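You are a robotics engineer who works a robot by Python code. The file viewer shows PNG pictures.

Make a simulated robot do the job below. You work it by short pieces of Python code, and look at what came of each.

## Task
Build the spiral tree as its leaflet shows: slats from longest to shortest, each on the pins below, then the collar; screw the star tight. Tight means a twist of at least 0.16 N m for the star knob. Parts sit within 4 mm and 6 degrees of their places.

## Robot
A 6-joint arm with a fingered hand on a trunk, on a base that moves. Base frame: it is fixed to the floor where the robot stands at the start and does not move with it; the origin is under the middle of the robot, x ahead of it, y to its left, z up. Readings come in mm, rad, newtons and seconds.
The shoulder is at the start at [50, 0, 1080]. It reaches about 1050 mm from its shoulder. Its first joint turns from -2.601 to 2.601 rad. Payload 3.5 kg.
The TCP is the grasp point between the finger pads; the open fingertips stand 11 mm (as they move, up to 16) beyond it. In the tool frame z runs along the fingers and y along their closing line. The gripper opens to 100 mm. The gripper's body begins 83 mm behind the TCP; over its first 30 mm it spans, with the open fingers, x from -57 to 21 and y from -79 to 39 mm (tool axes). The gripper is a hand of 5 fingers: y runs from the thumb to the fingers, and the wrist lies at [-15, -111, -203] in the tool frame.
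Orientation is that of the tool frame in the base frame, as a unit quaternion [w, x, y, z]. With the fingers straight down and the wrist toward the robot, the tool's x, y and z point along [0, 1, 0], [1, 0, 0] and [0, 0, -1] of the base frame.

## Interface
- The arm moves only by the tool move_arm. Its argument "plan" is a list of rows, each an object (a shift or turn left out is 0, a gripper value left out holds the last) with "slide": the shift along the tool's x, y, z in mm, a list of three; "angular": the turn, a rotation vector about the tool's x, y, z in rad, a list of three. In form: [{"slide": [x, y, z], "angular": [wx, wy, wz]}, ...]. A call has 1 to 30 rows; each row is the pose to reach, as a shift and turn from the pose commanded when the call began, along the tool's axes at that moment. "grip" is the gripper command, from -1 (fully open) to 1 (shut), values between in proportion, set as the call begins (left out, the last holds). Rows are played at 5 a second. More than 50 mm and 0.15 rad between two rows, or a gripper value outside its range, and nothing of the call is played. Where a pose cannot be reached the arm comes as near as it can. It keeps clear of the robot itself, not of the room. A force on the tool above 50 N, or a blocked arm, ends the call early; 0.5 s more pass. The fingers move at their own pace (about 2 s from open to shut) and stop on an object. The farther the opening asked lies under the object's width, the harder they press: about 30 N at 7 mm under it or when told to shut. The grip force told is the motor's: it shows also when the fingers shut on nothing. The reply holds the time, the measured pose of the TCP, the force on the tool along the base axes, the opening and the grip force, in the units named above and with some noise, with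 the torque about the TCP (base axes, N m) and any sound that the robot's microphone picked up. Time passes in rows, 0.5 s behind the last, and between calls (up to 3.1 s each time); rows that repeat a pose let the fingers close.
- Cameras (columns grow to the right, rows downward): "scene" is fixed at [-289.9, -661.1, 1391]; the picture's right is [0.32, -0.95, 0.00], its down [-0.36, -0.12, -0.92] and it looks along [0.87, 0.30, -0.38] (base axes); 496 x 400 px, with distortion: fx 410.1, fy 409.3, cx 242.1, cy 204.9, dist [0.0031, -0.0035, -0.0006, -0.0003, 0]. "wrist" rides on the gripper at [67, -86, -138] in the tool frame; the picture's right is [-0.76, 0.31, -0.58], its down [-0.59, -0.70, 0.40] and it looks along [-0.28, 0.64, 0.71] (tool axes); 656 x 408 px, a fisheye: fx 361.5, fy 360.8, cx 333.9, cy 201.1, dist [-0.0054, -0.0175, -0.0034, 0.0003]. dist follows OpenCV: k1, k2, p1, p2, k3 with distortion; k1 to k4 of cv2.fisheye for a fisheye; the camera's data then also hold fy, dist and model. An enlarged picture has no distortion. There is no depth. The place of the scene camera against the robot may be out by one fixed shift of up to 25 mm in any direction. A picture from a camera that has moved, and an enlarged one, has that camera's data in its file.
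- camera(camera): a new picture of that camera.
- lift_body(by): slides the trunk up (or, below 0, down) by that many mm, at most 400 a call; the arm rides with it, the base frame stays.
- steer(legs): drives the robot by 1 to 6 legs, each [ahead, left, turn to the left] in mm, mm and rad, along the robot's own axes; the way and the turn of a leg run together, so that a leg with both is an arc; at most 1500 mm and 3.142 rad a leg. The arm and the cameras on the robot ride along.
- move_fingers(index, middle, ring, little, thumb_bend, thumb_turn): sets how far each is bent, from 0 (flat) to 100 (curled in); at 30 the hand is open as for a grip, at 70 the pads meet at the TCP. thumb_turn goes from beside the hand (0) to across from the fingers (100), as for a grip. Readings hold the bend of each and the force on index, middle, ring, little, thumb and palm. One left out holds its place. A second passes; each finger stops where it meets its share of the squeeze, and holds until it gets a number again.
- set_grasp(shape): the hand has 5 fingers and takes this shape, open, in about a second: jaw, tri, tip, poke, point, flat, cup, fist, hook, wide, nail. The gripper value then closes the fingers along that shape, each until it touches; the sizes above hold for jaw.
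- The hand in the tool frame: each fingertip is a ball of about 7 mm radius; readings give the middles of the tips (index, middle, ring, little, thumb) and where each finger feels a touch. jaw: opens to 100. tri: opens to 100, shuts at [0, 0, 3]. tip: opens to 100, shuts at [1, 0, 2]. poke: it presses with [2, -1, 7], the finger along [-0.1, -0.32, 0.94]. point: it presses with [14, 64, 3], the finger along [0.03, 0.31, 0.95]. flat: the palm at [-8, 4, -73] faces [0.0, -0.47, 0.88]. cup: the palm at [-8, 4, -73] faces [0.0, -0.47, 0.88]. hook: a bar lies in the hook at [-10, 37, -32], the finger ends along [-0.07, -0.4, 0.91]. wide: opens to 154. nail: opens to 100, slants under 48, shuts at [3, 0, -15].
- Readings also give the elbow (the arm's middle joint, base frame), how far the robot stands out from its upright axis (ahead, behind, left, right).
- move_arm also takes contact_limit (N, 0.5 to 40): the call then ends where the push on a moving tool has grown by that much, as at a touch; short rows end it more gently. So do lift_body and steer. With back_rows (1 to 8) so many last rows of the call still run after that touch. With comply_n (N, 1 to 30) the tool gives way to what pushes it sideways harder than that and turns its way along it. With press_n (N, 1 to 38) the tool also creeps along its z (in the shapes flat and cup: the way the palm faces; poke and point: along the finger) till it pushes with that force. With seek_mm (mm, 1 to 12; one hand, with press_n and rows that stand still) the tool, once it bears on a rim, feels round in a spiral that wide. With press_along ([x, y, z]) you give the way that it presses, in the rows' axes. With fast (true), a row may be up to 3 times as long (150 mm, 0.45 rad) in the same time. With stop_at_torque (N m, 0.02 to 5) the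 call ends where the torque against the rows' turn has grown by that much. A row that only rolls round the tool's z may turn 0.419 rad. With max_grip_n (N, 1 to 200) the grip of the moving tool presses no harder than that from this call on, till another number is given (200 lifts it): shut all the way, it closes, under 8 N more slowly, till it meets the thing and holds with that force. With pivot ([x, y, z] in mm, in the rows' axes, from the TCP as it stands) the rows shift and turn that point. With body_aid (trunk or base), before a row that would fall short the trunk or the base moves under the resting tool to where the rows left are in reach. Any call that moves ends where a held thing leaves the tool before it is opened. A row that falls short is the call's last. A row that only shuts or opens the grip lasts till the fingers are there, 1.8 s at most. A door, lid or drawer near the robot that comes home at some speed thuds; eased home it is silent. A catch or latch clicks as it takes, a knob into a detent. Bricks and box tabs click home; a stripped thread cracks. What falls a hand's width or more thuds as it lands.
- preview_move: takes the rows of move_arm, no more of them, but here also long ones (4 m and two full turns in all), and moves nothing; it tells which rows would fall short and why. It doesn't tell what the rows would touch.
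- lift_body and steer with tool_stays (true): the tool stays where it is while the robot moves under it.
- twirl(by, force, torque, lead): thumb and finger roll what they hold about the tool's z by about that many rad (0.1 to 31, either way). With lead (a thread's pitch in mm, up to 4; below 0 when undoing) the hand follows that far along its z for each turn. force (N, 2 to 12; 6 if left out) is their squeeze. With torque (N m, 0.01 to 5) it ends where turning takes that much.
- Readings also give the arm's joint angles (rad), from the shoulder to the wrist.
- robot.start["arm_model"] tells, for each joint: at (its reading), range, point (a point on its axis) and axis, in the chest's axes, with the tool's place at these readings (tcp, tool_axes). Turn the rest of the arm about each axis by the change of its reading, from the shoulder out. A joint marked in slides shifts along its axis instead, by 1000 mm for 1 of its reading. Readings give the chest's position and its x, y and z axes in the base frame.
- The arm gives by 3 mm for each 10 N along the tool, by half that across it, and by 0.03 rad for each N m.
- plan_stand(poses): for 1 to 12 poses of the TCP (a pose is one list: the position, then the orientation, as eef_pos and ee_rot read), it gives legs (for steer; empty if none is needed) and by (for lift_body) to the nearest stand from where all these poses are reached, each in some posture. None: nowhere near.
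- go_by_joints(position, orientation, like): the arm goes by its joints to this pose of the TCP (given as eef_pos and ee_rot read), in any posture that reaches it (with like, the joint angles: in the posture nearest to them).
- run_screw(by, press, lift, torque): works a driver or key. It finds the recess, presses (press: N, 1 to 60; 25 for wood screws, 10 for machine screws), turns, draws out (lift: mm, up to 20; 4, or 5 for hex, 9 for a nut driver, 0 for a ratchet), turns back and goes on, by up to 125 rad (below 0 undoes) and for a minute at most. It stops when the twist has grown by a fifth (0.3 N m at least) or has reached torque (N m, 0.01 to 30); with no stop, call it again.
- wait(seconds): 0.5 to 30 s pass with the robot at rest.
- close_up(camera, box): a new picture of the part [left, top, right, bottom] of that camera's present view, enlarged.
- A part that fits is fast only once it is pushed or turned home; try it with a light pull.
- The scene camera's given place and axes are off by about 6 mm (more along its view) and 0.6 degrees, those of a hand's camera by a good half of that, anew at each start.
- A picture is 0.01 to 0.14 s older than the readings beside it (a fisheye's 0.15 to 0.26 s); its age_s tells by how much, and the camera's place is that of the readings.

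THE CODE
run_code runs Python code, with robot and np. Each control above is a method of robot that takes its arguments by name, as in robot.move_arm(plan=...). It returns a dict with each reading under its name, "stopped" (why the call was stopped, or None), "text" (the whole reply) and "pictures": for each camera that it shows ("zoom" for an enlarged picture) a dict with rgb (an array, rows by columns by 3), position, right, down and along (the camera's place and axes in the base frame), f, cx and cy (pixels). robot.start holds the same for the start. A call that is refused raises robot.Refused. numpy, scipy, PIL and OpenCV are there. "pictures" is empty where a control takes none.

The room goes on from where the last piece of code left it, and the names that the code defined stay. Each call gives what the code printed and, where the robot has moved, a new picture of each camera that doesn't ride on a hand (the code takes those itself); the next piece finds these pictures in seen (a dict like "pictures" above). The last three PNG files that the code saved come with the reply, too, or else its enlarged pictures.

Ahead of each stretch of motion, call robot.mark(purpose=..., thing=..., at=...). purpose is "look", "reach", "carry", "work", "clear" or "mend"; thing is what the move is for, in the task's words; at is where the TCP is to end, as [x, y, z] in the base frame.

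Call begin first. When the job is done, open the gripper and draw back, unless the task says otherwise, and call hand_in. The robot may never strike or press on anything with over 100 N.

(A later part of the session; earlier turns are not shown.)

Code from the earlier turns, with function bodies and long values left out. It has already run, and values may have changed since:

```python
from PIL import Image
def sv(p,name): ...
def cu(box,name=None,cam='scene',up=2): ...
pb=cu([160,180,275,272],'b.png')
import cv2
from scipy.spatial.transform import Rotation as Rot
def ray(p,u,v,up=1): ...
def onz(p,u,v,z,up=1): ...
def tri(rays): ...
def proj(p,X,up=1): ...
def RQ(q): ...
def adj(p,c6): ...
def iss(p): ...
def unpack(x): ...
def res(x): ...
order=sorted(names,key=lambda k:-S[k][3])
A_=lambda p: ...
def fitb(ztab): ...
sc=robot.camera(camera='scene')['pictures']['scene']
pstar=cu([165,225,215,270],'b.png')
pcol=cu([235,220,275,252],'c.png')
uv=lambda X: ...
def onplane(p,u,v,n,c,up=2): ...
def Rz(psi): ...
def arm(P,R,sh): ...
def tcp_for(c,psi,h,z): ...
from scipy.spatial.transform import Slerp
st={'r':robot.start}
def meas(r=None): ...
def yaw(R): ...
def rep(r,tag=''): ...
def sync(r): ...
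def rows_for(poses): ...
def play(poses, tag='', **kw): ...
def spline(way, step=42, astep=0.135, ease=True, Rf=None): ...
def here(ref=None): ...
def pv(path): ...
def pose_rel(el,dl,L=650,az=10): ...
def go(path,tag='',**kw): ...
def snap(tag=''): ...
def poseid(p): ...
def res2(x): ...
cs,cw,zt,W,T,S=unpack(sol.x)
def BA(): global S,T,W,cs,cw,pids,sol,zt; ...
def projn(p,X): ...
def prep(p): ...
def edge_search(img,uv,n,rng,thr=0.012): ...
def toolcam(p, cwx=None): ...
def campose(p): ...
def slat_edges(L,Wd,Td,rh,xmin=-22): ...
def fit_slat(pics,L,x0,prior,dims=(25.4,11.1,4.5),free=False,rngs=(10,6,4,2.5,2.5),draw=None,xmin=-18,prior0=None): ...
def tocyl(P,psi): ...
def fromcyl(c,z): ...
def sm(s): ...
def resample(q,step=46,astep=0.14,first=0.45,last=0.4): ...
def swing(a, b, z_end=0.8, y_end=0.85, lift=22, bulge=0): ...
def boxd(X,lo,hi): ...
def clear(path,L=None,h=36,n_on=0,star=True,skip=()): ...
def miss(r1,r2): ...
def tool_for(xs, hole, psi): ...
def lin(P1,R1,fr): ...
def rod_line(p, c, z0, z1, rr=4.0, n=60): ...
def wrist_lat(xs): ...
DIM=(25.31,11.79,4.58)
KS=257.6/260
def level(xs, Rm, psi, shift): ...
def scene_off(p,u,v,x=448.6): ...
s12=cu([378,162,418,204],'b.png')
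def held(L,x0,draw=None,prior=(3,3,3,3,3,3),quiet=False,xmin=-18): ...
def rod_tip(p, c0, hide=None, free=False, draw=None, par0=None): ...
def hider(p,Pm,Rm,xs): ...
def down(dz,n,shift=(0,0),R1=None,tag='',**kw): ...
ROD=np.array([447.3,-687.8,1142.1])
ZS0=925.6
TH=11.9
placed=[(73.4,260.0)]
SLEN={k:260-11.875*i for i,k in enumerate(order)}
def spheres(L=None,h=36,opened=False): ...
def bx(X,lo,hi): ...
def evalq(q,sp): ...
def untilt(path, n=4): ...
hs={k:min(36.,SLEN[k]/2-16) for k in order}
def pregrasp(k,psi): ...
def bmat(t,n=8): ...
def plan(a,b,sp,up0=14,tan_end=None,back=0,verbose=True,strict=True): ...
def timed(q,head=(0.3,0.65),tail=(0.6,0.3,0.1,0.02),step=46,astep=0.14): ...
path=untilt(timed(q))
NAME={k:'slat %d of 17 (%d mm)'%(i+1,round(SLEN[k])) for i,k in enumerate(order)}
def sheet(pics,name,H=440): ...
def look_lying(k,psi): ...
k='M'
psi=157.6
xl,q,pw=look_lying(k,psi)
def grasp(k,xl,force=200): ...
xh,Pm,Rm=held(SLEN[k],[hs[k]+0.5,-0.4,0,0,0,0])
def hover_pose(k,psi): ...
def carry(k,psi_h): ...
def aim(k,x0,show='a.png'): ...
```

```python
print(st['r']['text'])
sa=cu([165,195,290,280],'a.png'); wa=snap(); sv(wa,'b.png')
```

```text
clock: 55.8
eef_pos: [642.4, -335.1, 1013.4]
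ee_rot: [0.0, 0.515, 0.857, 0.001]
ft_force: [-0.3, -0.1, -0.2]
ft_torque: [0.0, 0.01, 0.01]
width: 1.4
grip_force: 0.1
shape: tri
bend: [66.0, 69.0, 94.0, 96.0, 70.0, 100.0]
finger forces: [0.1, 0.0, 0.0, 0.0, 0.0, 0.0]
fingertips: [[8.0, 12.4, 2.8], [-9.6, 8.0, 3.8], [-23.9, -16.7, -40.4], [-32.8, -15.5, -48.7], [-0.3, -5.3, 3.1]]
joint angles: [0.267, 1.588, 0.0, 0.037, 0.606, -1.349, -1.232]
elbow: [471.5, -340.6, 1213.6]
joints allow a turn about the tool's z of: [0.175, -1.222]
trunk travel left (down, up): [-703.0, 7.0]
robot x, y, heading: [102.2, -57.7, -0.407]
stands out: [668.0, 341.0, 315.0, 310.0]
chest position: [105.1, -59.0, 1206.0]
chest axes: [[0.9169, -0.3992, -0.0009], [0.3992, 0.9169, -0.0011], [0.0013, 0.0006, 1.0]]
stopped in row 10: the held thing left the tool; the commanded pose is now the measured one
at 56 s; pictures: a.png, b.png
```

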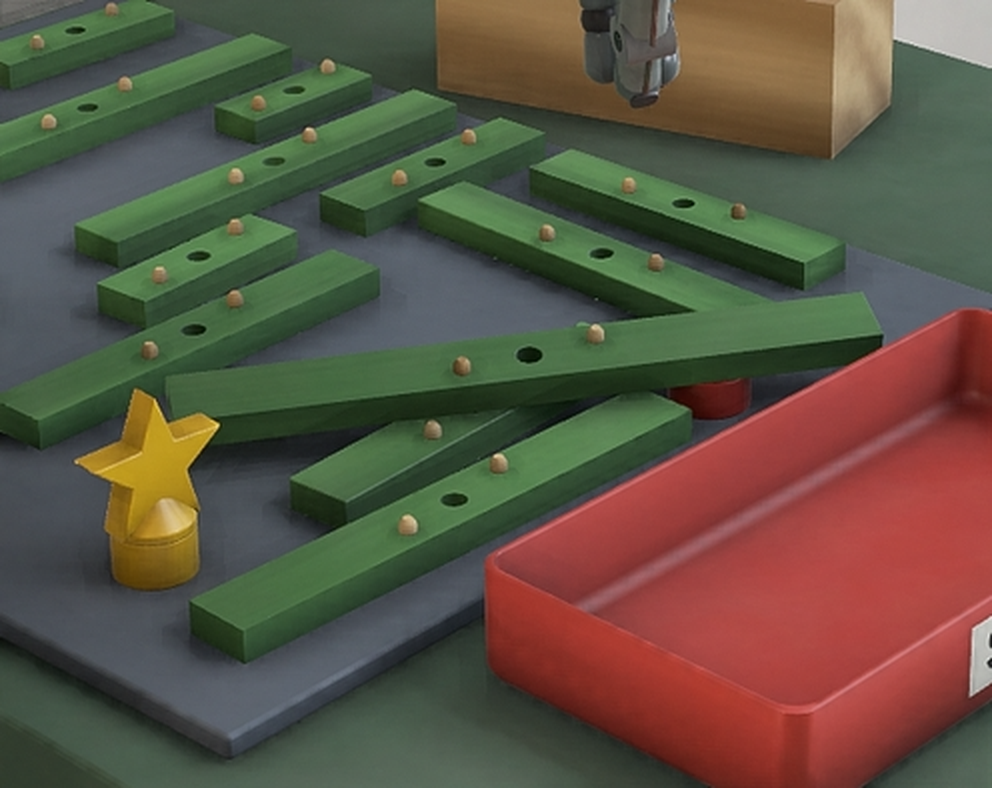

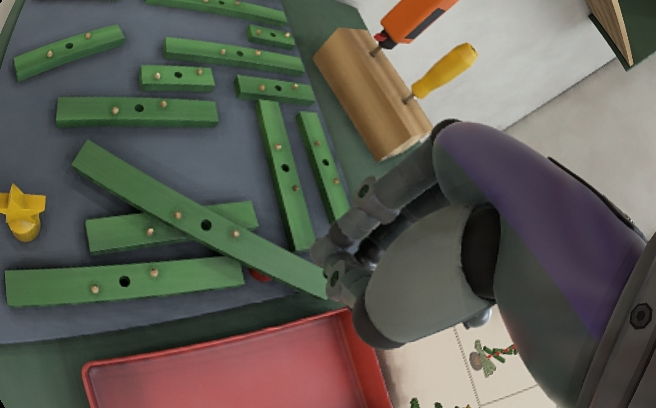

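```python
wz=cu([60,125,340,320],'a.png',cam='wrist',up=1)
H,e=tri([ray(A_(sa),529,354,2),ray(A_(wa),206,225)]); print(H,e)
c1,e=tri([ray(A_(sa),166,376,2),ray(A_(wa),87.5,139.5)]); print(c1,e)
c2,e=tri([ray(A_(sa),173,420,2),ray(A_(wa),72,164)]); print(c2,e)
ex=(c1+c2)/2-H; ex/=np.linalg.norm(ex); ey=c1-c2; ey-=ex*(ey@ex); ey/=np.linalg.norm(ey); R0=Rot.from_matrix(np.array([ex,ey,np.cross(ex,ey)]).T); print(R0.as_matrix())
Pm,Rm=campose(wz); x0=np.r_[Rm.inv().apply(H-Pm),np.degrees((Rm.inv()*R0).as_rotvec())]
xf,q=fit_slat([toolcam(wz)],SLEN['M']*KS,x0,[3,3,2,4,4,4],dims=DIM,draw='a.png',xmin=-90); print(xf,q)
Hf=Pm+Rm.apply(xf[:3]); Rf=Rm*Rot.from_rotvec(np.radians(xf[3:6])); print(Hf,yaw(Rf),np.degrees((Rz(yaw(Rf)).inv()*Rf).as_rotvec()))
print('N',onz(A_(sa),432,430,884,2),'was',onz(A_(pb),512,532,884,2)); print('O',onz(A_(sa),454,499,881.5,2),S['O'][:2]); print('star',onz(A_(sa),144,392,931.5,2),onz(A_(pstar),380,218,931.5,2))
print('collar',onz(A_(sa),708,419,869,2),onz(A_(pcol),488,520,869,2))
```

```text
[ 661.47 -276.31  892.7 ] [np.float64(12.674885076496848), np.float64(12.674885076496864)]
[ 595.03 -176.08  903.17] [np.float64(7.3601433264418565), np.float64(7.360143326441857)]
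[ 578.24 -186.82  895.89] [np.float64(6.866572030198873), np.float64(6.866572030198975)]
[[-0.62  0.75  0.24]
 [ 0.78  0.57  0.26]
 [ 0.06  0.35 -0.94]]
[ 38.7   44.3  117.23 -21.72  16.76 -13.07  25.31  11.79   4.58 245.83] {0: (106, 1.0), 1: (68, 0.97), 2: (66, 0.55), 3: (3, 0.33), 4: (14, 0.93)}
[ 664.79 -279.73  896.72] 134.41023470873512 [-23.89  13.75   2.92]
N [ 616.43 -271.3   884.  ] was [ 615.78 -271.31  884.  ]
O [ 578.17 -294.32  881.5 ] [ 577.55 -294.8 ]
star [ 527.28 -210.57  931.5 ] [ 526.37 -211.67  931.5 ]
collar [ 681.74 -349.02  869.  ] [ 679.08 -351.21  869.  ]
at 56 s; pictures: a.png
```

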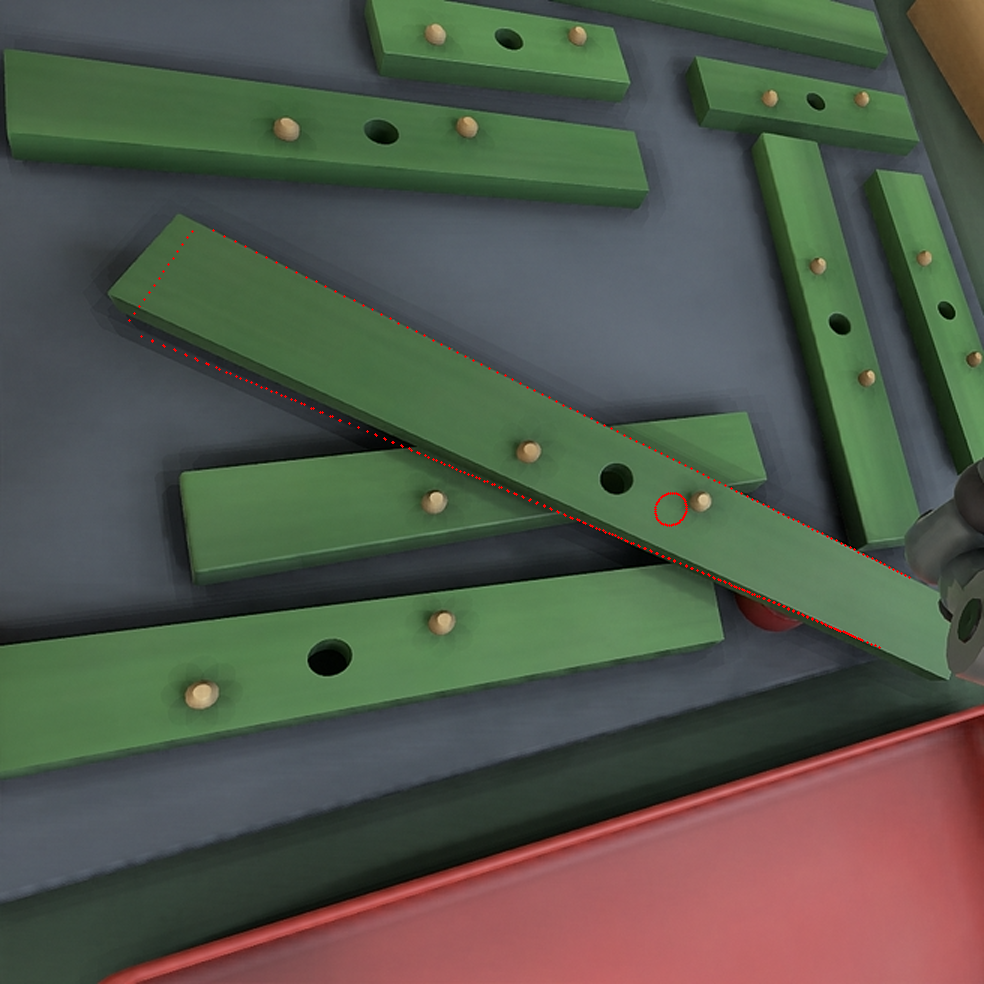

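```python
H=onz(A_(sa),529,354,897,2); e1=onz(A_(sa),170,398,897,2); e2=onz(A_(sa),874,315,897,2); d=e1-e2; psi=np.degrees(np.arctan2(d[1],d[0])); print(H,psi,np.linalg.norm(d))
b=[*tcp_for(H,psi,36.5,950),psi]
robot.mark(purpose='mend',thing=NAME['M'],at=[b[0],b[1],896.])
r=go(timed(np.linspace(here(),b,100),head=(0.5,),tail=(0.5,0.2,0.05),step=30),grip=0.2)
sa=cu([165,195,290,280],'b.png'); wz=cu([30,40,400,380],'a.png',cam='wrist',up=1.5) if False else cu([30,40,400,380],cam='wrist'); sv(wz,'a.png')
```

```text
[ 656.76 -291.61  897.  ] 123.65105635842464 250.28933917131516
 t 57.4 P [ 679.3 -323.1  950.4] dP [ 2.31 -1.11  0.4 ] dR [-0.11 -0.2   0.14] yaw 123.8 F [0.3, 0.0, 0.9] T [0.0, -0.01, 0.03] w 40.3 gf 0.1
at 57 s; pictures: scene, b.png, a.png
```

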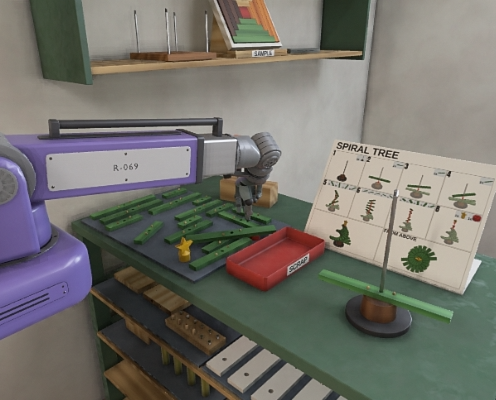

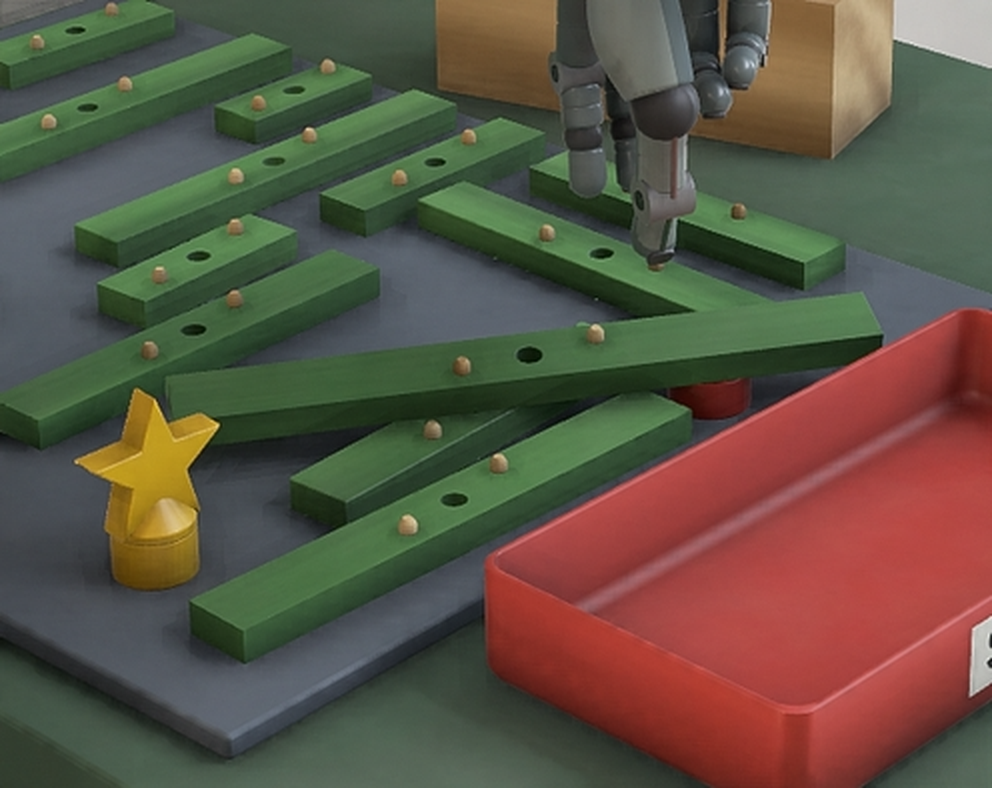

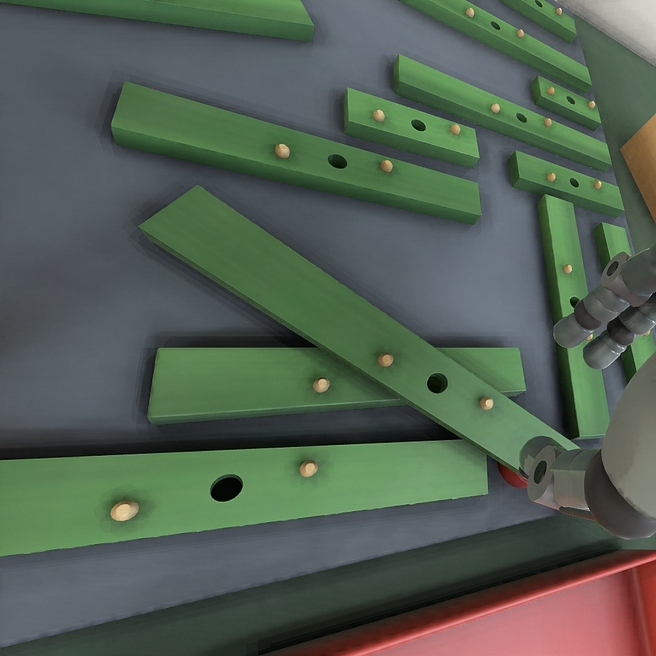

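```python
H,e=tri([ray(A_(sa),529,354,2),ray(A_(wz),437,383)]); print(H,e)
c1,e=tri([ray(A_(sa),166,376,2),ray(A_(wz),197,185)]); print(c1,e)
c2,e=tri([ray(A_(sa),173,420,2),ray(A_(wz),138,226)]); print(c2,e)
ex=(c1+c2)/2-H; ex/=np.linalg.norm(ex); ey=c1-c2; ey-=ex*(ey@ex); ey/=np.linalg.norm(ey); R0=Rot.from_matrix(np.array([ex,ey,np.cross(ex,ey)]).T)
print(np.degrees((Rz(yaw(R0)).inv()*R0).as_rotvec()))
Pm,Rm=campose(wz); x0=np.r_[Rm.inv().apply(H-Pm),np.degrees((Rm.inv()*R0).as_rotvec())]; print(x0)
wz2=cu([130,170,340,380],cam='wrist')
xf,q=fit_slat([toolcam(wz2),toolcam(wz)],SLEN['M']*KS,x0,[3,3,2,4,4,4],dims=DIM,draw='a.png',xmin=-35,rngs=(6,4,3,2.5)); print(xf,q)
Hf=Pm+Rm.apply(xf[:3]); Rf=Rm*Rot.from_rotvec(np.radians(xf[3:6])); print(Hf,yaw(Rf),np.degrees((Rz(yaw(Rf)).inv()*Rf).as_rotvec()))
for u,v in [(158,348),(148,414),(521,348),(525,391)]: print(onz(A_(wz),u,v,881.5))
print(onz(A_(wz),487,494,881.5))
```

```text
[ 656.64 -292.09  897.18] [np.float64(0.4148778541370122), np.float64(0.41487785413703643)]
[ 602.24 -180.12  895.9 ] [np.float64(0.9016683405668353), np.float64(0.9016683405669819)]
[ 581.34 -193.02  891.32] [np.float64(1.2009809305583266), np.float64(1.2009809305581665)]
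[-10.57  -1.64  -0.15]
[ 38.46  -2.31  52.93 -10.44  -1.71   2.17]
[ 38.06  -2.33  52.78 -10.74  -1.32   1.78  25.31  11.79   4.58 245.83] {0: (133, 0.99), 1: (132, 1.0), 2: (121, 0.81), 3: (14, 1.0), 4: (96, 0.99)}
[ 656.85 -292.43  897.33] 121.98944985753869 [-10.85  -1.29  -0.12]
[ 574.86 -238.94  881.5 ]
[ 566.65 -261.32  881.5 ]
[ 718.37 -291.34  881.5 ]
[ 707.76 -314.38  881.5 ]
[ 663.04 -348.95  881.5 ]
at 57 s; pictures: a.png
```

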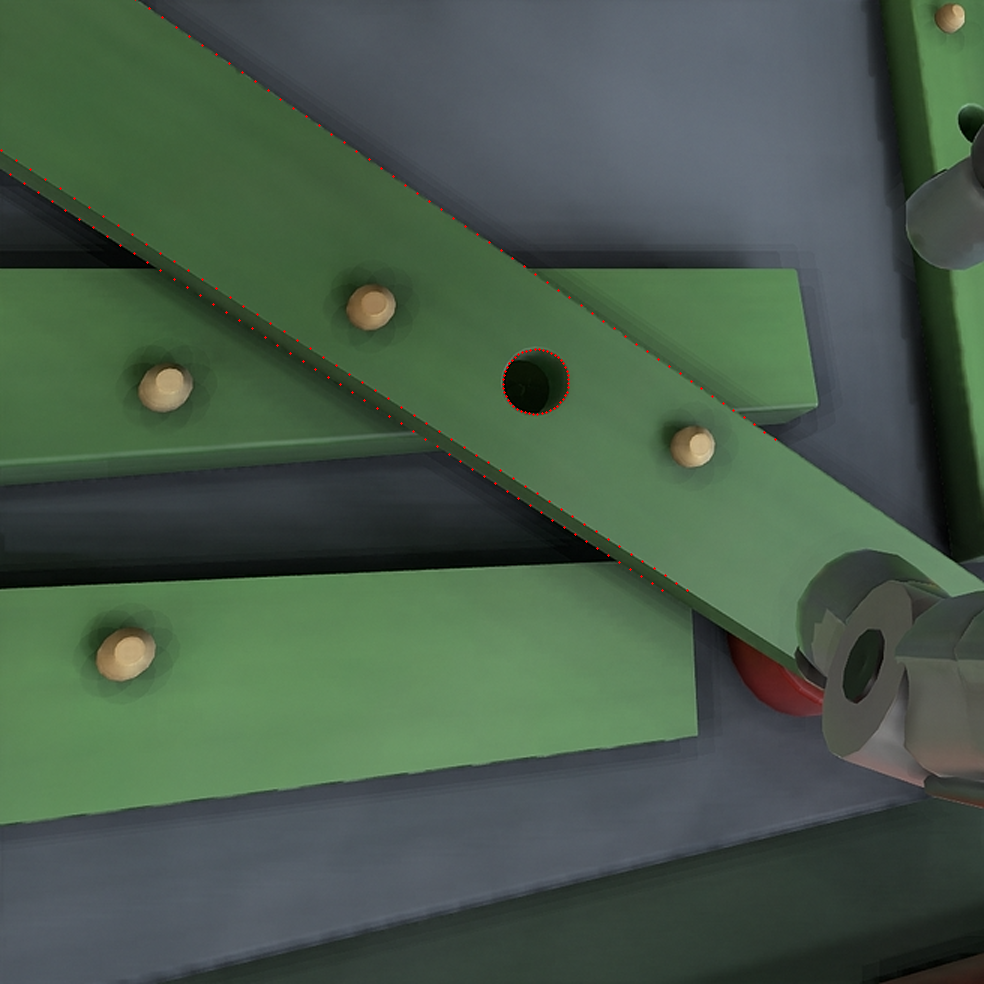

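```python
xl=xf[:6].copy(); xl[3]=-8.5
R1=st['R']*Rot.from_rotvec(np.radians(xl[3:6])); P1=st['P']+st['R'].apply(xl[:3])-R1.apply([36.5,-0.4,-1.7])
P0=st['P'].copy(); sl=Slerp([0,1],Rot.concatenate([st['R'],R1])); top=P1-R1.apply([0,0,20])
rows=[(P0+(top-P0)*f,sl(f)) for f in (0.35,0.75,0.95,1)]
print(pv(rows+[(P1,R1)])['text'][:150])
r=go(rows,grip=0.3)
xl,Pm,Rm=held(SLEN['M'],[36.5,-0.4,18.3,-2,0,0]); sheet([snap()],'a.png')
```

```text
every row is in reach
fingertips at the last pose, as now bent (base frame): [[692.0, -300.0, 897.0], [702.0, -316.0, 897.0], [667.0, -354.0, 935.0], 
 t 58.5 P [ 670.3 -323.   917.6] dP [-0.71  0.52  1.48] dR [-0.14  0.21  0.17] yaw 122.0 F [-0.3, 0.6, -1.4] T [0.0, -0.01, -0.02] w 33.2 gf 0.1 
held [35.54 -1.99 21.86 -3.46  0.01  0.17] [(112, 0.93), (103, 1.0), (89, 0.96), (14, 1.0), (96, 1.0)] hole [ 654.15 -292.47  894.79] tilt [-11.81  -0.99] yaw 121.8
at 58 s; pictures: scene, a.png
```

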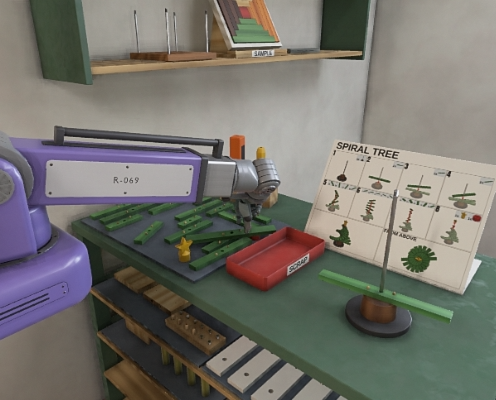

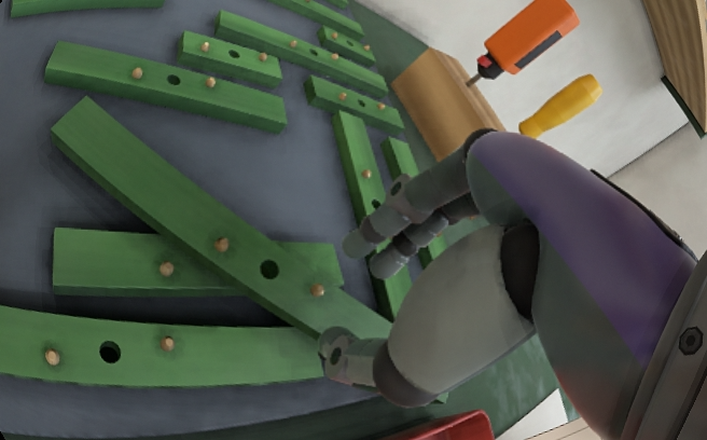

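```python
d=st['R'].apply([-0.4,-1.0,22.3])
r=play([(st['P']+d*f,st['R']) for f in (0.25,0.5,0.72,0.88,0.96,1)],'down',contact_limit=4)
r=play([(st['P'],st['R'])],'grip',grip=1,max_grip_n=18); print(r['finger forces'],r.get('touch'))
xh,Pm,Rm=held(SLEN['M'],[36.5,-0.4,-1,-2.5,0,0]); sheet([cu([170,150,400,380],cam='wrist'),cu([205,215,265,262])],'a.png')
```

```text
down t 60.5 P [ 673.7 -324.1  896.8] dP [ 0.27 -1.07  2.87] dR [-0.09  0.31  0.23] yaw 122.0 F [0.4, 0.2, 0.2] T [-0.01, 0.04, 0.01] w 34.5 gf 0.1 STOP stopped in row 6: the force on the tool changed by as much as was asked; the commanded pose now lies on the row's line, as far along as the tool got
grip t 61.6 P [ 673.6 -323.1  896.6] dP [-0.1  1.  -0.2] dR [0. 0. 0.] yaw 122.0 F [0.3, 0.2, -0.2] T [0.02, 0.02, 0.0] w 22.1 gf 17.9 
[7.7, 6.2, 0.0, 0.0, 13.9, 0.0] [[9.3, 10.5, 3.9], [-8.4, 11.0, 4.2], None, None, [0.5, -15.0, 2.2]]
held [36.22 -2.76 -0.86 -0.38 -0.02  0.03] [(103, 1.0), (105, 1.0), (95, 0.88), (14, 1.0), (96, 1.0)] hole [ 654.27 -294.79  896.82] tilt [-8.71 -1.07] yaw 122.0
at 62 s; pictures: scene, a.png
```

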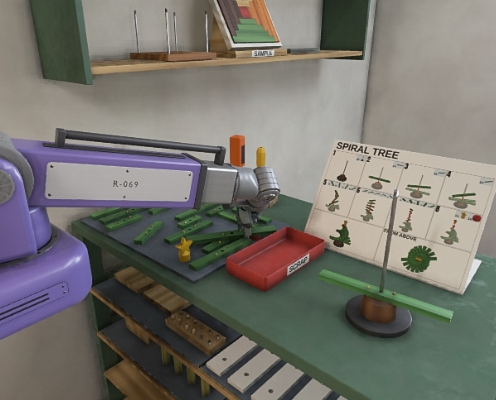

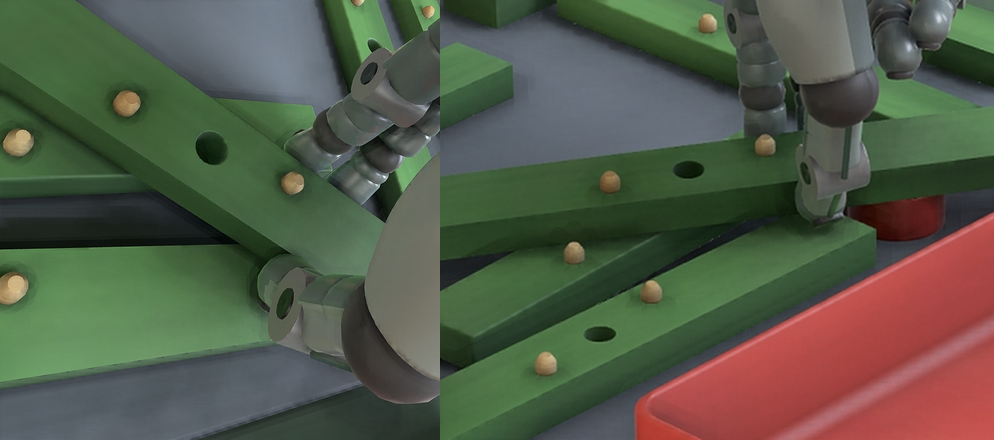

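```python
k='M'
robot.mark(purpose='carry',thing=NAME[k],at=[441.,-724.,937.5])
P0=st['P'].copy(); sl=Slerp([0,1],Rot.concatenate([st['R'],Rz(122)]))
r=go([(P0+[0,0,z],sl(f)) for z,f in [(4,0),(12,0.15),(24,0.55),(34,0.9),(38,1)]],'lift'); print(r['finger forces'],r.get('touch'))
xh2,Pm,Rm=held(SLEN[k],xh+[0,0,1,0,-1.5,0])
def carry(k,psi_h,xh,up0=22,step=42):
    a=here(); b=[*(np.r_[ROD[:2],0]-Rz(psi_h).apply([xh[0],xh[1],0]))[:2],1187.5,psi_h]
    q=plan(a,b,spheres(SLEN[k],hs[k]+0.5),up0=up0); path=untilt(timed(q,head=(0.15,0.4,0.7),tail=(0.7,0.42,0.2,0.07,0.015),step=step,astep=0.135))
    robot.mark(purpose='carry',thing=NAME[k],at=[b[0],b[1],ZS0+TH*len(placed)])
    r=go(path,'carry'); print(r['finger forces'],r.get('touch'))
    if r['stopped']: raise Exception(r['stopped'])
    return r
if xh2[2]+xh2[0]*np.radians(xh2[4])<0:
    r=carry(k,80,xh2,up0=3,step=38)
    xs,Pm,Rm,off,q=aim(k,xh2)
```

```text
lift t 63.3 P [ 673.8 -324.3  934.3] dP [ 0.1 -0.2 -0.5] dR [ 0.35 -0.32  0.1 ] yaw 122.1 F [0.3, -0.1, -1.2] T [-0.01, 0.02, 0.01] w 19.0 gf 17.8 
[8.9, 7.3, 0.0, 0.1, 16.4, 0.0] [[7.7, 11.6, 3.1], [-8.9, 10.9, 4.3], None, None, [0.3, -15.4, 2.7]]
held [36.08 -1.17  0.7  -0.07 -2.87  0.6 ] [(103, 0.99), (102, 1.0), (104, 0.88), (14, 0.93), (95, 0.99)] hole [ 655.56 -293.81  934.15] tilt [-0.57 -2.72] yaw 121.4
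plan cost 757 len 738 {'rod': 20, 'tray': 15, 'mat': 38, 'star': 27, 'pitch': 27, 'cam': 5}  
carry t 68.6 P [ 440.8 -724.8 1184.2] dP [-1.39 -1.26 -3.3 ] dR [ 0.29 -0.35 -0.14] yaw 79.9 F [0.8, 0.6, -0.9] T [0.01, 0.03, -0.02] w 18.8 gf 17.1 
[8.6, 8.1, 0.1, 0.1, 16.7, 0.0] [[7.5, 11.1, 4.2], [-9.0, 11.3, 3.5], None, None, [-0.5, -15.2, 2.0]]
held [35.54 -2.07  0.82 -0.01 -3.16 -0.89] [(106, 0.97), (105, 1.0), (104, 1.0), (14, 1.0), (95, 0.96)] hole [ 446.78 -687.74 1184.51] tilt [-0.4  -2.66] yaw 80.8
rod [ 448.07 -686.55] [(18, 18), (18, 18), (7, 5), (34, 31)] dz -0.4 hole-rod [-1.3  -1.19 41.99]
at 69 s; pictures: scene, a.png
```

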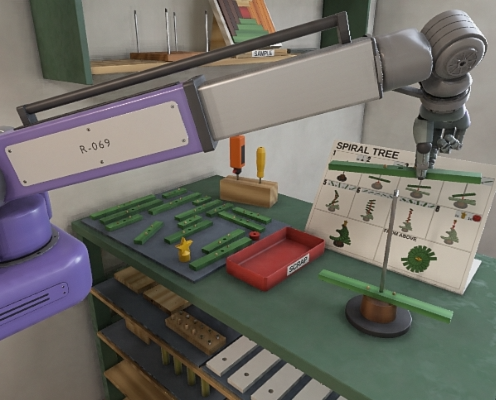

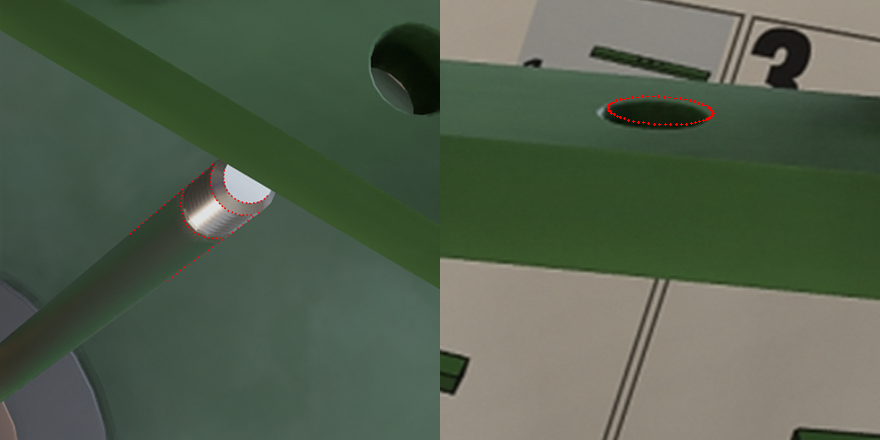

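```python
def thread(k,xs,Pm,Rm,off,psi_f,trim=(0,0,0),zrot=1025,above=0.8):
    off=np.array(off)+trim; Rs=Rm*Rot.from_rotvec(np.radians(xs[3:6])); psi_h=yaw(Rs); psi_h+=360*round((psi_f-psi_h)/360)
    if abs(psi_f-psi_h)<4: psi_h=psi_f
    mid=off+Rs.apply([0,0,6]); Pt,Rt=level(xs,Rm,psi_h,np.array([-mid[0],-mid[1],0]))
    zh=ROD[2]+mid[2]+6; seat=ZS0+TH*len(placed); piv=Rt.apply(xs[:3]+[0,0,6]); zc=ROD[2]+11.8
    def at(z,f=0):
        D=Rot.from_euler('z',(psi_f-psi_h)*f,degrees=True); return (Pt+piv-D.apply(piv)+[0,0,z-zh],D*Rt)
    P0=st['P'].copy(); sl=Slerp([0,1],Rot.concatenate([st['R'],Rt])); rows=[(P0+(Pt-P0)*0.6+[0,0,-4],sl(0.6)),at(zh-9),at(zc+4)]
    zs=[zc+1,zc-1.5,zc-4.5]; zend=seat+9
    if psi_h!=psi_f:
        zr=max(min(zrot,seat+9+abs(psi_f-psi_h)*2.5),zend+8); n=int(np.ceil((zs[-1]-zr)/40)); zs+=list(np.linspace(zs[-1],zr,n+1)[1:]); rows+=[at(z) for z in zs]
        n=int(np.ceil(abs(psi_f-psi_h)/4)); rows+=[at(zr+(zend+2-zr)*f,f) for f in np.arange(1,n+1)/n]
    else:
        n=int(np.ceil((zs[-1]-zend)/40)); zs+=list(np.linspace(zs[-1],zend,n+1)[1:]); rows+=[at(z) for z in zs]
    rows+=[at(seat+z,1) for z in (6,3.2,above)]
    return go(rows,'thread',contact_limit=2.6)
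def state(k,xs,name='a.png'):
    x,Pm,Rm=held(SLEN[k],xs); Hc=Pm+Rm.apply(x[:3]); Hc[2]+=(st['r']['eef_pos'][2]-Pm[2])/2; Rs=Rm*Rot.from_rotvec(np.radians(x[3:6]))
    dz=Hc[2]-(ZS0+TH*len(placed)); print('over seat %.1f'%dz)
    c=projn(A_(sc),[*ROD[:2],Hc[2]-12])[0]
    sheet([cu([170,150,400,380],cam='wrist'),cu([int(c[0]-45),int(c[1]-36),int(c[0]+45),int(c[1]+36)])],name)
    return x,dz,np.degrees((Rz(yaw(Rs)).inv()*Rs).as_rotvec())[:2],yaw(Rs)
r=thread(k,xs,Pm,Rm,off,93.4,trim=(0,0.15,-0.2))
x,dz,tl,ya=state(k,xs)
```

```text
thread t 71.1 P [ 441.7 -723.1 1151.6] dP [ -9.63  -0.56 211.37] dR [  0.16  -0.28 -12.63] yaw 79.9 F [-0.2, -1.2, 0.4] T [0.02, -0.01, 0.0] w 18.7 gf 17.9 STOP stopped in row 7: the force on the tool changed by as much as was asked; the commanded pose now lies on the row's line, as far along as the tool got
held [35.68 -2.64 -1.29 -0.28 -0.13 -1.61] [(103, 0.97), (105, 1.0), (104, 1.0), (14, 0.93), (94, 0.95)] hole [ 447.03 -686.97 1153.73] tilt [-0.22  2.7 ] yaw 81.6
over seat 216.7
at 71 s; pictures: scene, a.png
```

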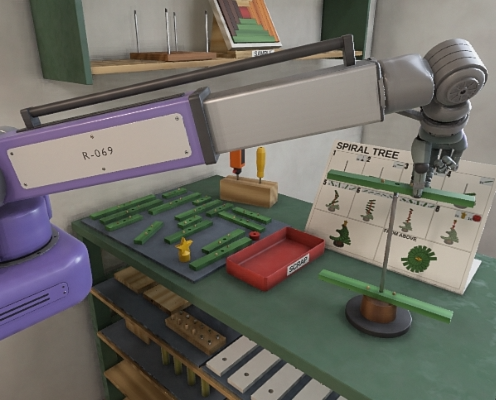

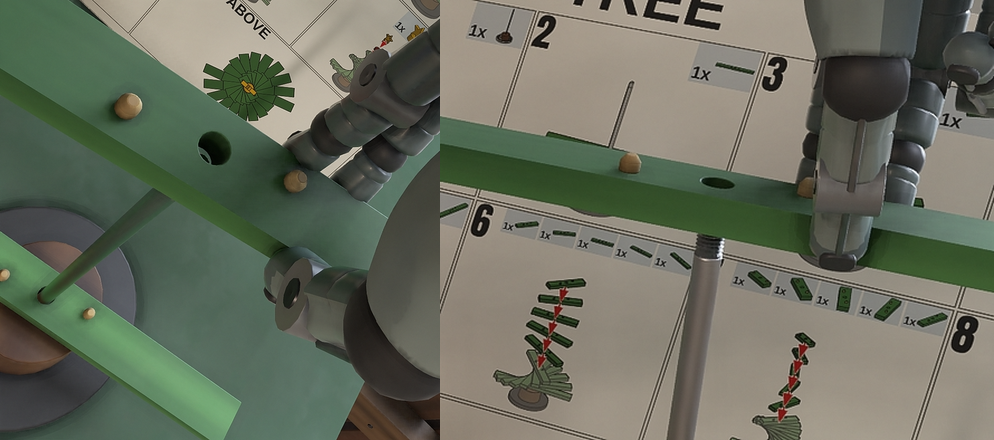

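```python
x,Pm,Rm=held(SLEN[k],x); print(wrist_lat(x)); Rs=Rm*Rot.from_rotvec(np.radians(x[3:6])); print('bottom-top',Rs.apply([0,0,11.8]))
sb=cu([378,170,418,212],'b.png'); c=projn(toolcam(snap()),x[:3]+[0,0,4])[0]; wb=cu([int(c[0]-30),int(c[1]-30),int(c[0]+30),int(c[1]+30)],cam='wrist'); 
im=(np.clip(np.asarray(wb['rgb'])/255.,0,1)**0.55*255).astype('uint8'); an=np.linspace(0,2*np.pi,50); Rx=Rot.from_rotvec(np.radians(x[3:6]))
for z in (0,11.8):
    for u,v in projn(toolcam(wb),x[:3]+Rx.apply(np.stack([4.58*np.cos(an),4.58*np.sin(an),0*an+z],1))): cv2.circle(im,(int(round(u)),int(round(v))),1,(255,0,0),-1)
Image.fromarray(im).save('a.png'); print(st['r']['text'][-900:])
```

```text
held [35.68 -2.64 -1.31 -0.28 -0.13 -1.61] [(103, 0.97), (105, 1.0), (104, 1.0), (14, 0.93), (94, 0.96)] hole [ 447.03 -686.98 1153.74] tilt [-0.22  2.69] yaw 81.6
(array([ 447.03, -686.98, 1153.74]), array([-0.32,  0.  ]), array([0.46, 0.89]), np.float64(7.525138641041693), np.int64(54))
bottom-top [  0.13   0.54 -11.79]
que: [0.02, -0.01, 0.0]
width: 18.7
grip_force: 17.9
shape: tri
bend: [62.0, 63.0, 100.0, 100.0, 59.0, 100.0]
finger forces: [9.1, 7.9, 0.1, 0.0, 16.7, 0.0]
fingertips: [[10.1, 14.4, 3.7], [-8.5, 17.1, 3.9], [-23.3, -18.9, -55.1], [-31.7, -17.1, -62.5], [-1.1, -19.7, 1.5]]
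touch: [[9.3, 10.3, 4.2], [-8.9, 10.9, 4.0], -, -, [-1.2, -15.3, 1.7]]
joint angles: [0.89, 1.785, 0.0, 0.208, 0.592, -1.522, -1.058]
elbow: [304.8, -634.2, 1332.2]
joints allow a turn about the tool's z of: [2.793, 0.0]
trunk travel left (down, up): [-703.0, 7.0]
robot x, y, heading: [102.1, -57.7, -0.407]
stands out: [631.0, 341.0, 315.0, 581.0]
chest position: [103.6, -60.1, 1206.6]
chest axes: [[0.917, -0.3989, -0.0005], [0.3989, 0.917, 0.0007], [0.0002, -0.0008, 1.0]]
stopped in row 7: the force on the tool changed by as much as was asked; the commanded pose now lies on the row's line, as far along as the tool got
at 71 s; pictures: b.png, a.png
```

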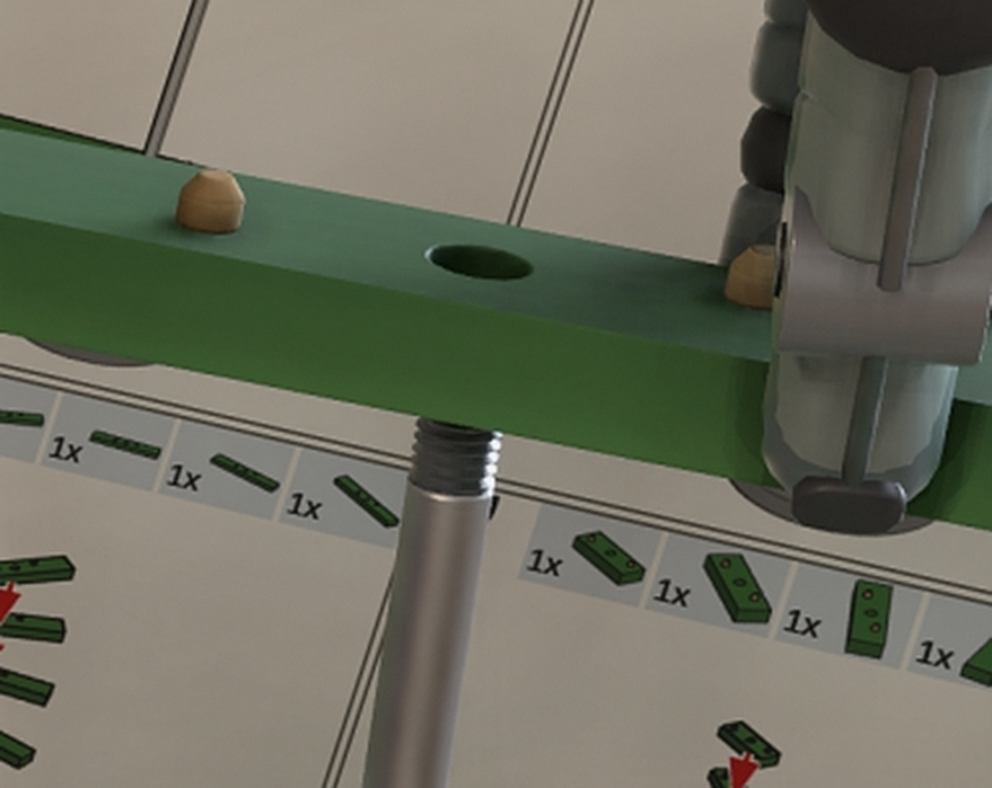

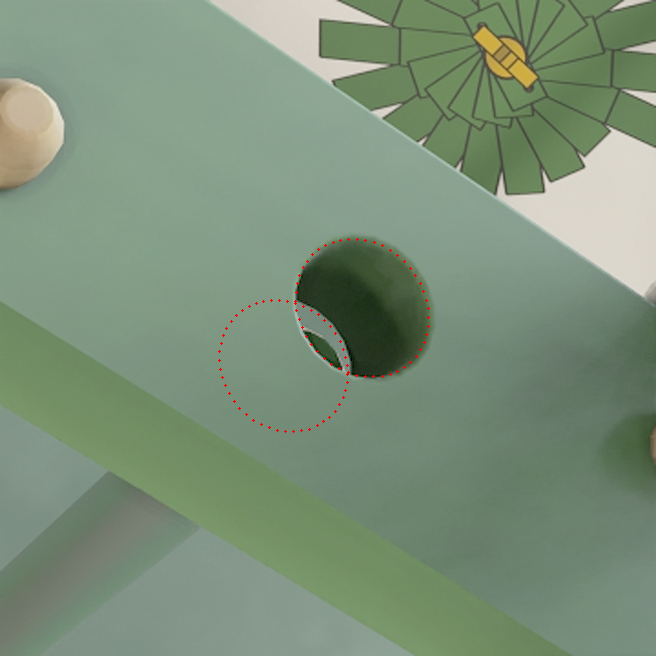

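```python
r=play([(st['P']+[-0.3,-0.85,0],st['R'])],'ease')
x2,Pm,Rm=held(SLEN[k],x); print(wrist_lat(x2))
def holeview(x,name='a.png'):
    c=projn(toolcam(snap()),x[:3]+[0,0,4])[0]; wb=cu([int(c[0]-30),int(c[1]-30),int(c[0]+30),int(c[1]+30)],cam='wrist')
    im=(np.clip(np.asarray(wb['rgb'])/255.,0,1)**0.55*255).astype('uint8')[170:490,150:470]
    sheet([im,cu([378,170,418,212])],name)
holeview(x2)
```

```text
ease t 71.4 P [ 441.7 -723.1 1151.6] dP [0.3  0.85 0.  ] dR [-0.   -0.    0.16] yaw 80.1 F [0.2, -0.2, 0.2] T [0.01, -0.05, -0.01] w 18.7 gf 17.7 
held [35.67 -2.64 -1.42 -0.28  0.11 -1.62] [(104, 0.94), (105, 1.0), (104, 0.99), (14, 1.0), (95, 0.92)] hole [ 447.03 -686.98 1153.86] tilt [-0.23  2.94] yaw 81.6
(array([ 447.03, -686.98, 1153.86]), array([-0.27, -0.04]), array([0.46, 0.89]), np.float64(7.5379411622965105), np.int64(53))
at 71 s; pictures: scene, a.png
```

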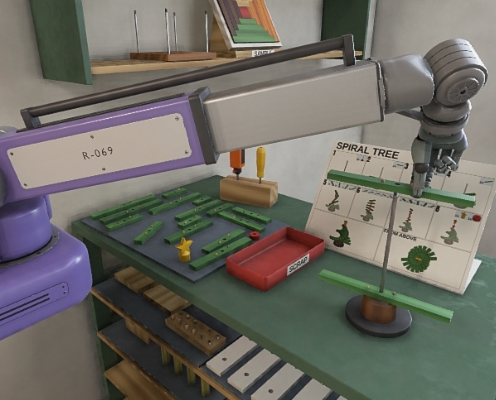

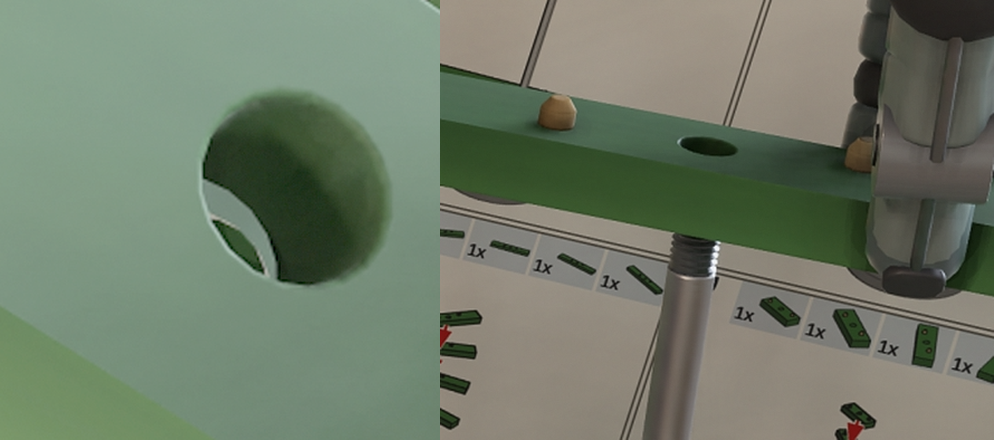

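```python
r=rep(robot.wait(seconds=0.6))
x2,Pm,Rm=held(SLEN[k],x); print(wrist_lat(x2)); holeview(x2)
```

```text
t 72.0 P [ 441.7 -723.1 1151.6] dP [0.3  0.85 0.  ] dR [-0.   -0.    0.16] yaw 80.1 F [-0.1, -1.5, 0.7] T [0.01, -0.01, 0.01] w 18.4 gf 18.4 
held [35.69 -2.66 -1.42 -0.27  0.05 -1.6 ] [(104, 0.95), (105, 1.0), (104, 0.99), (14, 1.0), (95, 0.93)] hole [ 447.02 -686.97 1153.86] tilt [-0.22  2.87] yaw 81.6
(array([ 447.02, -686.97, 1153.86]), array([-0.28, -0.03]), array([0.46, 0.89]), np.float64(7.5434741483106444), np.int64(53))
at 72 s; pictures: scene, a.png
```

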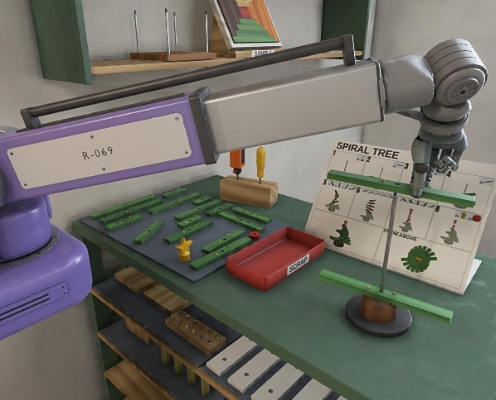

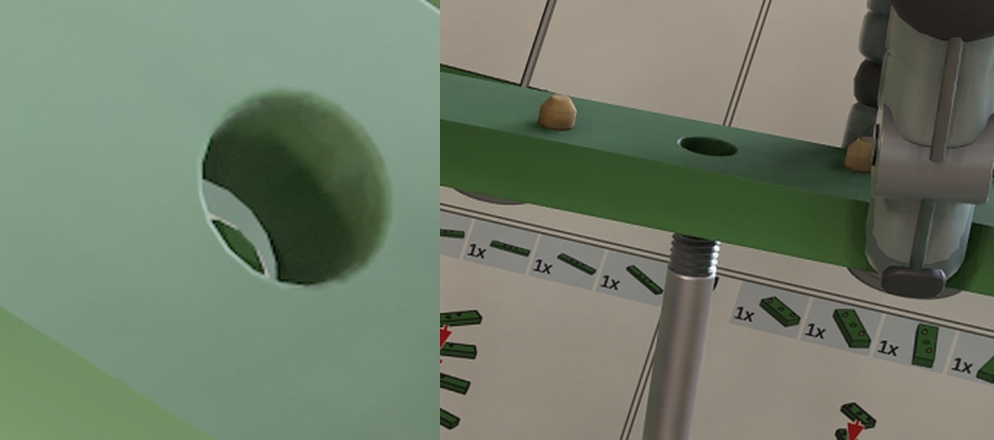

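```python
r=play([(st['P']+[-0.05,-0.8,0],st['R'])]*4,'ease')
x2,Pm,Rm=held(SLEN[k],x); print(wrist_lat(x2)); holeview(x2); print(r['joint angles'])
```

```text
ease t 72.9 P [ 443.6 -724.4 1149.3] dP [ 2.25  0.35 -2.3 ] dR [-0.   -0.    0.16] yaw 80.1 F [-0.4, 0.0, -0.4] T [-0.02, 0.04, 0.02] w 18.3 gf 17.9 
held [36.38 -2.31  0.23 -1.48 -2.52  0.27] [(104, 0.95), (105, 1.0), (104, 1.0), (14, 1.0), (94, 0.93)] hole [ 449.26 -688.5  1151.76] tilt [-1.35  0.33] yaw 79.7
(array([ 449.26, -688.5 , 1151.76]), array([-0.43, -0.06]), array([0.45, 0.89]), np.float64(7.5894149016033925), np.int64(53))
[0.89, 1.784, 0.0, 0.209, 0.592, -1.52, -1.059]
at 73 s; pictures: scene, a.png
```

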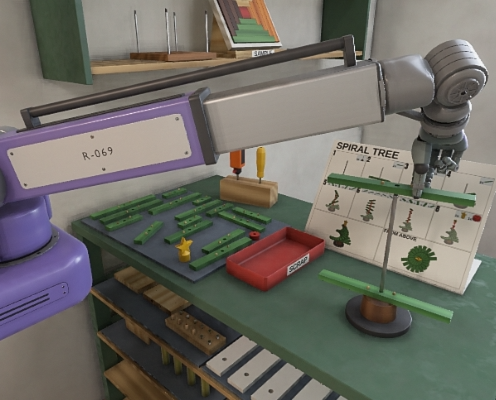

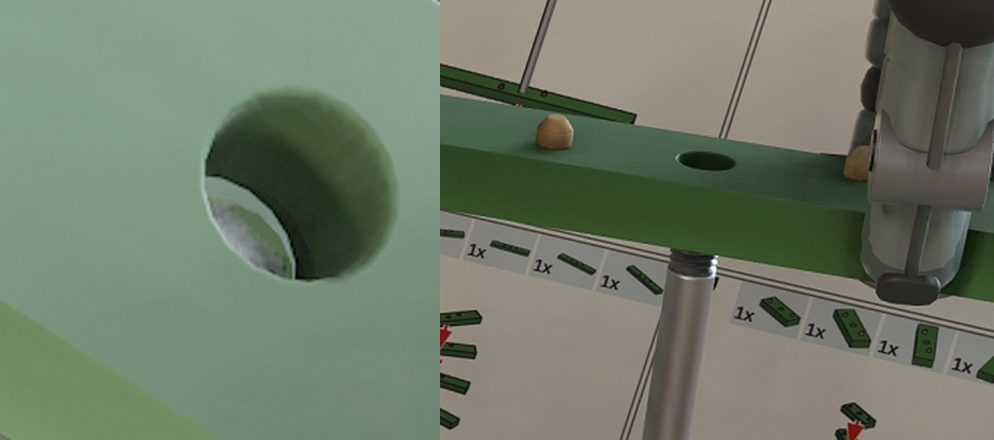

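```python
def thread(k,xs,Pm,Rm,off,psi_f,trim=(0,0,0),zrot=1025,above=0.8,bias=0.55,limit=3.5):
    off=np.array(off,float)+trim; Rs=Rm*Rot.from_rotvec(np.radians(xs[3:6])); psi_h=yaw(Rs); psi_h+=360*round((psi_f-psi_h)/360)
    if abs(psi_f-psi_h)<4: psi_h=psi_f
    mid=off+Rs.apply([0,0,6]); Pt,Rt=level(xs,Rm,psi_h,np.array([-mid[0],-mid[1],0]))
    zh=ROD[2]+mid[2]+6; seat=ZS0+TH*len(placed); piv=Rt.apply(xs[:3]+[0,0,6]); zc=ROD[2]+11.8; ex=Rz(psi_h).apply([1,0,0])
    def at(z,f=0,b=0):
        D=Rot.from_euler('z',(psi_f-psi_h)*f,degrees=True); return (Pt+piv-D.apply(piv)+[0,0,z-zh]-ex*b,D*Rt)
    P0=st['P'].copy(); sl=Slerp([0,1],Rot.concatenate([st['R'],Rt]))
    if zh>zc+14: rows=[(P0+(Pt-P0)*0.6+[0,0,-4],sl(0.6)),at(zh-9,0,bias),at(zc+4,0,bias),at(zc+1,0,bias),at(zc-1.5,0,bias),at(zc-4.5,0,bias),at(zc-9,0,bias*0.5)]; z0=zc-9
    else: rows=[at(zh-3),at(zh-7)]; z0=zh-7
    zend=seat+9
    if psi_h!=psi_f:
        zr=min(z0-1,max(min(zrot,seat+9+abs(psi_f-psi_h)*2.5),zend+8)); n=int(np.ceil((z0-zr)/40)); rows+=[at(z) for z in np.linspace(z0,zr,n+1)[1:]]
        n=int(np.ceil(abs(psi_f-psi_h)/4)); rows+=[at(zr+(zend+2-zr)*f,f) for f in np.arange(1,n+1)/n]
    elif z0>zend:
        n=int(np.ceil((z0-zend)/40)); rows+=[at(z) for z in np.linspace(z0,zend,n+1)[1:]]
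    rows+=[at(seat+z,1) for z in (6,3.2,above)]
    return go(rows,'thread',contact_limit=limit)
r=thread(k,x2,Pm,Rm,[0.1,0.25,1150.7-ROD[2]],93.4)
x,dz,tl,ya=state(k,x2)
```

```text
thread t 82.2 P [ 450.3 -724.1  938.5] dP [ 0.33  0.81 -0.85] dR [-0.04  0.18 -0.11] yaw 93.4 F [0.8, -0.1, -0.2] T [-0.01, 0.0, -0.03] w 17.7 gf 18.3 
held [36.24 -3.18 -0.2  -1.29 -2.11 -1.11] [(103, 0.95), (104, 1.0), (104, 0.99), (14, 1.0), (75, 0.75)] hole [ 447.42 -687.34  939.85] tilt [0.29 0.55] yaw 94.7
over seat 2.7
at 82 s; pictures: scene, a.png
```

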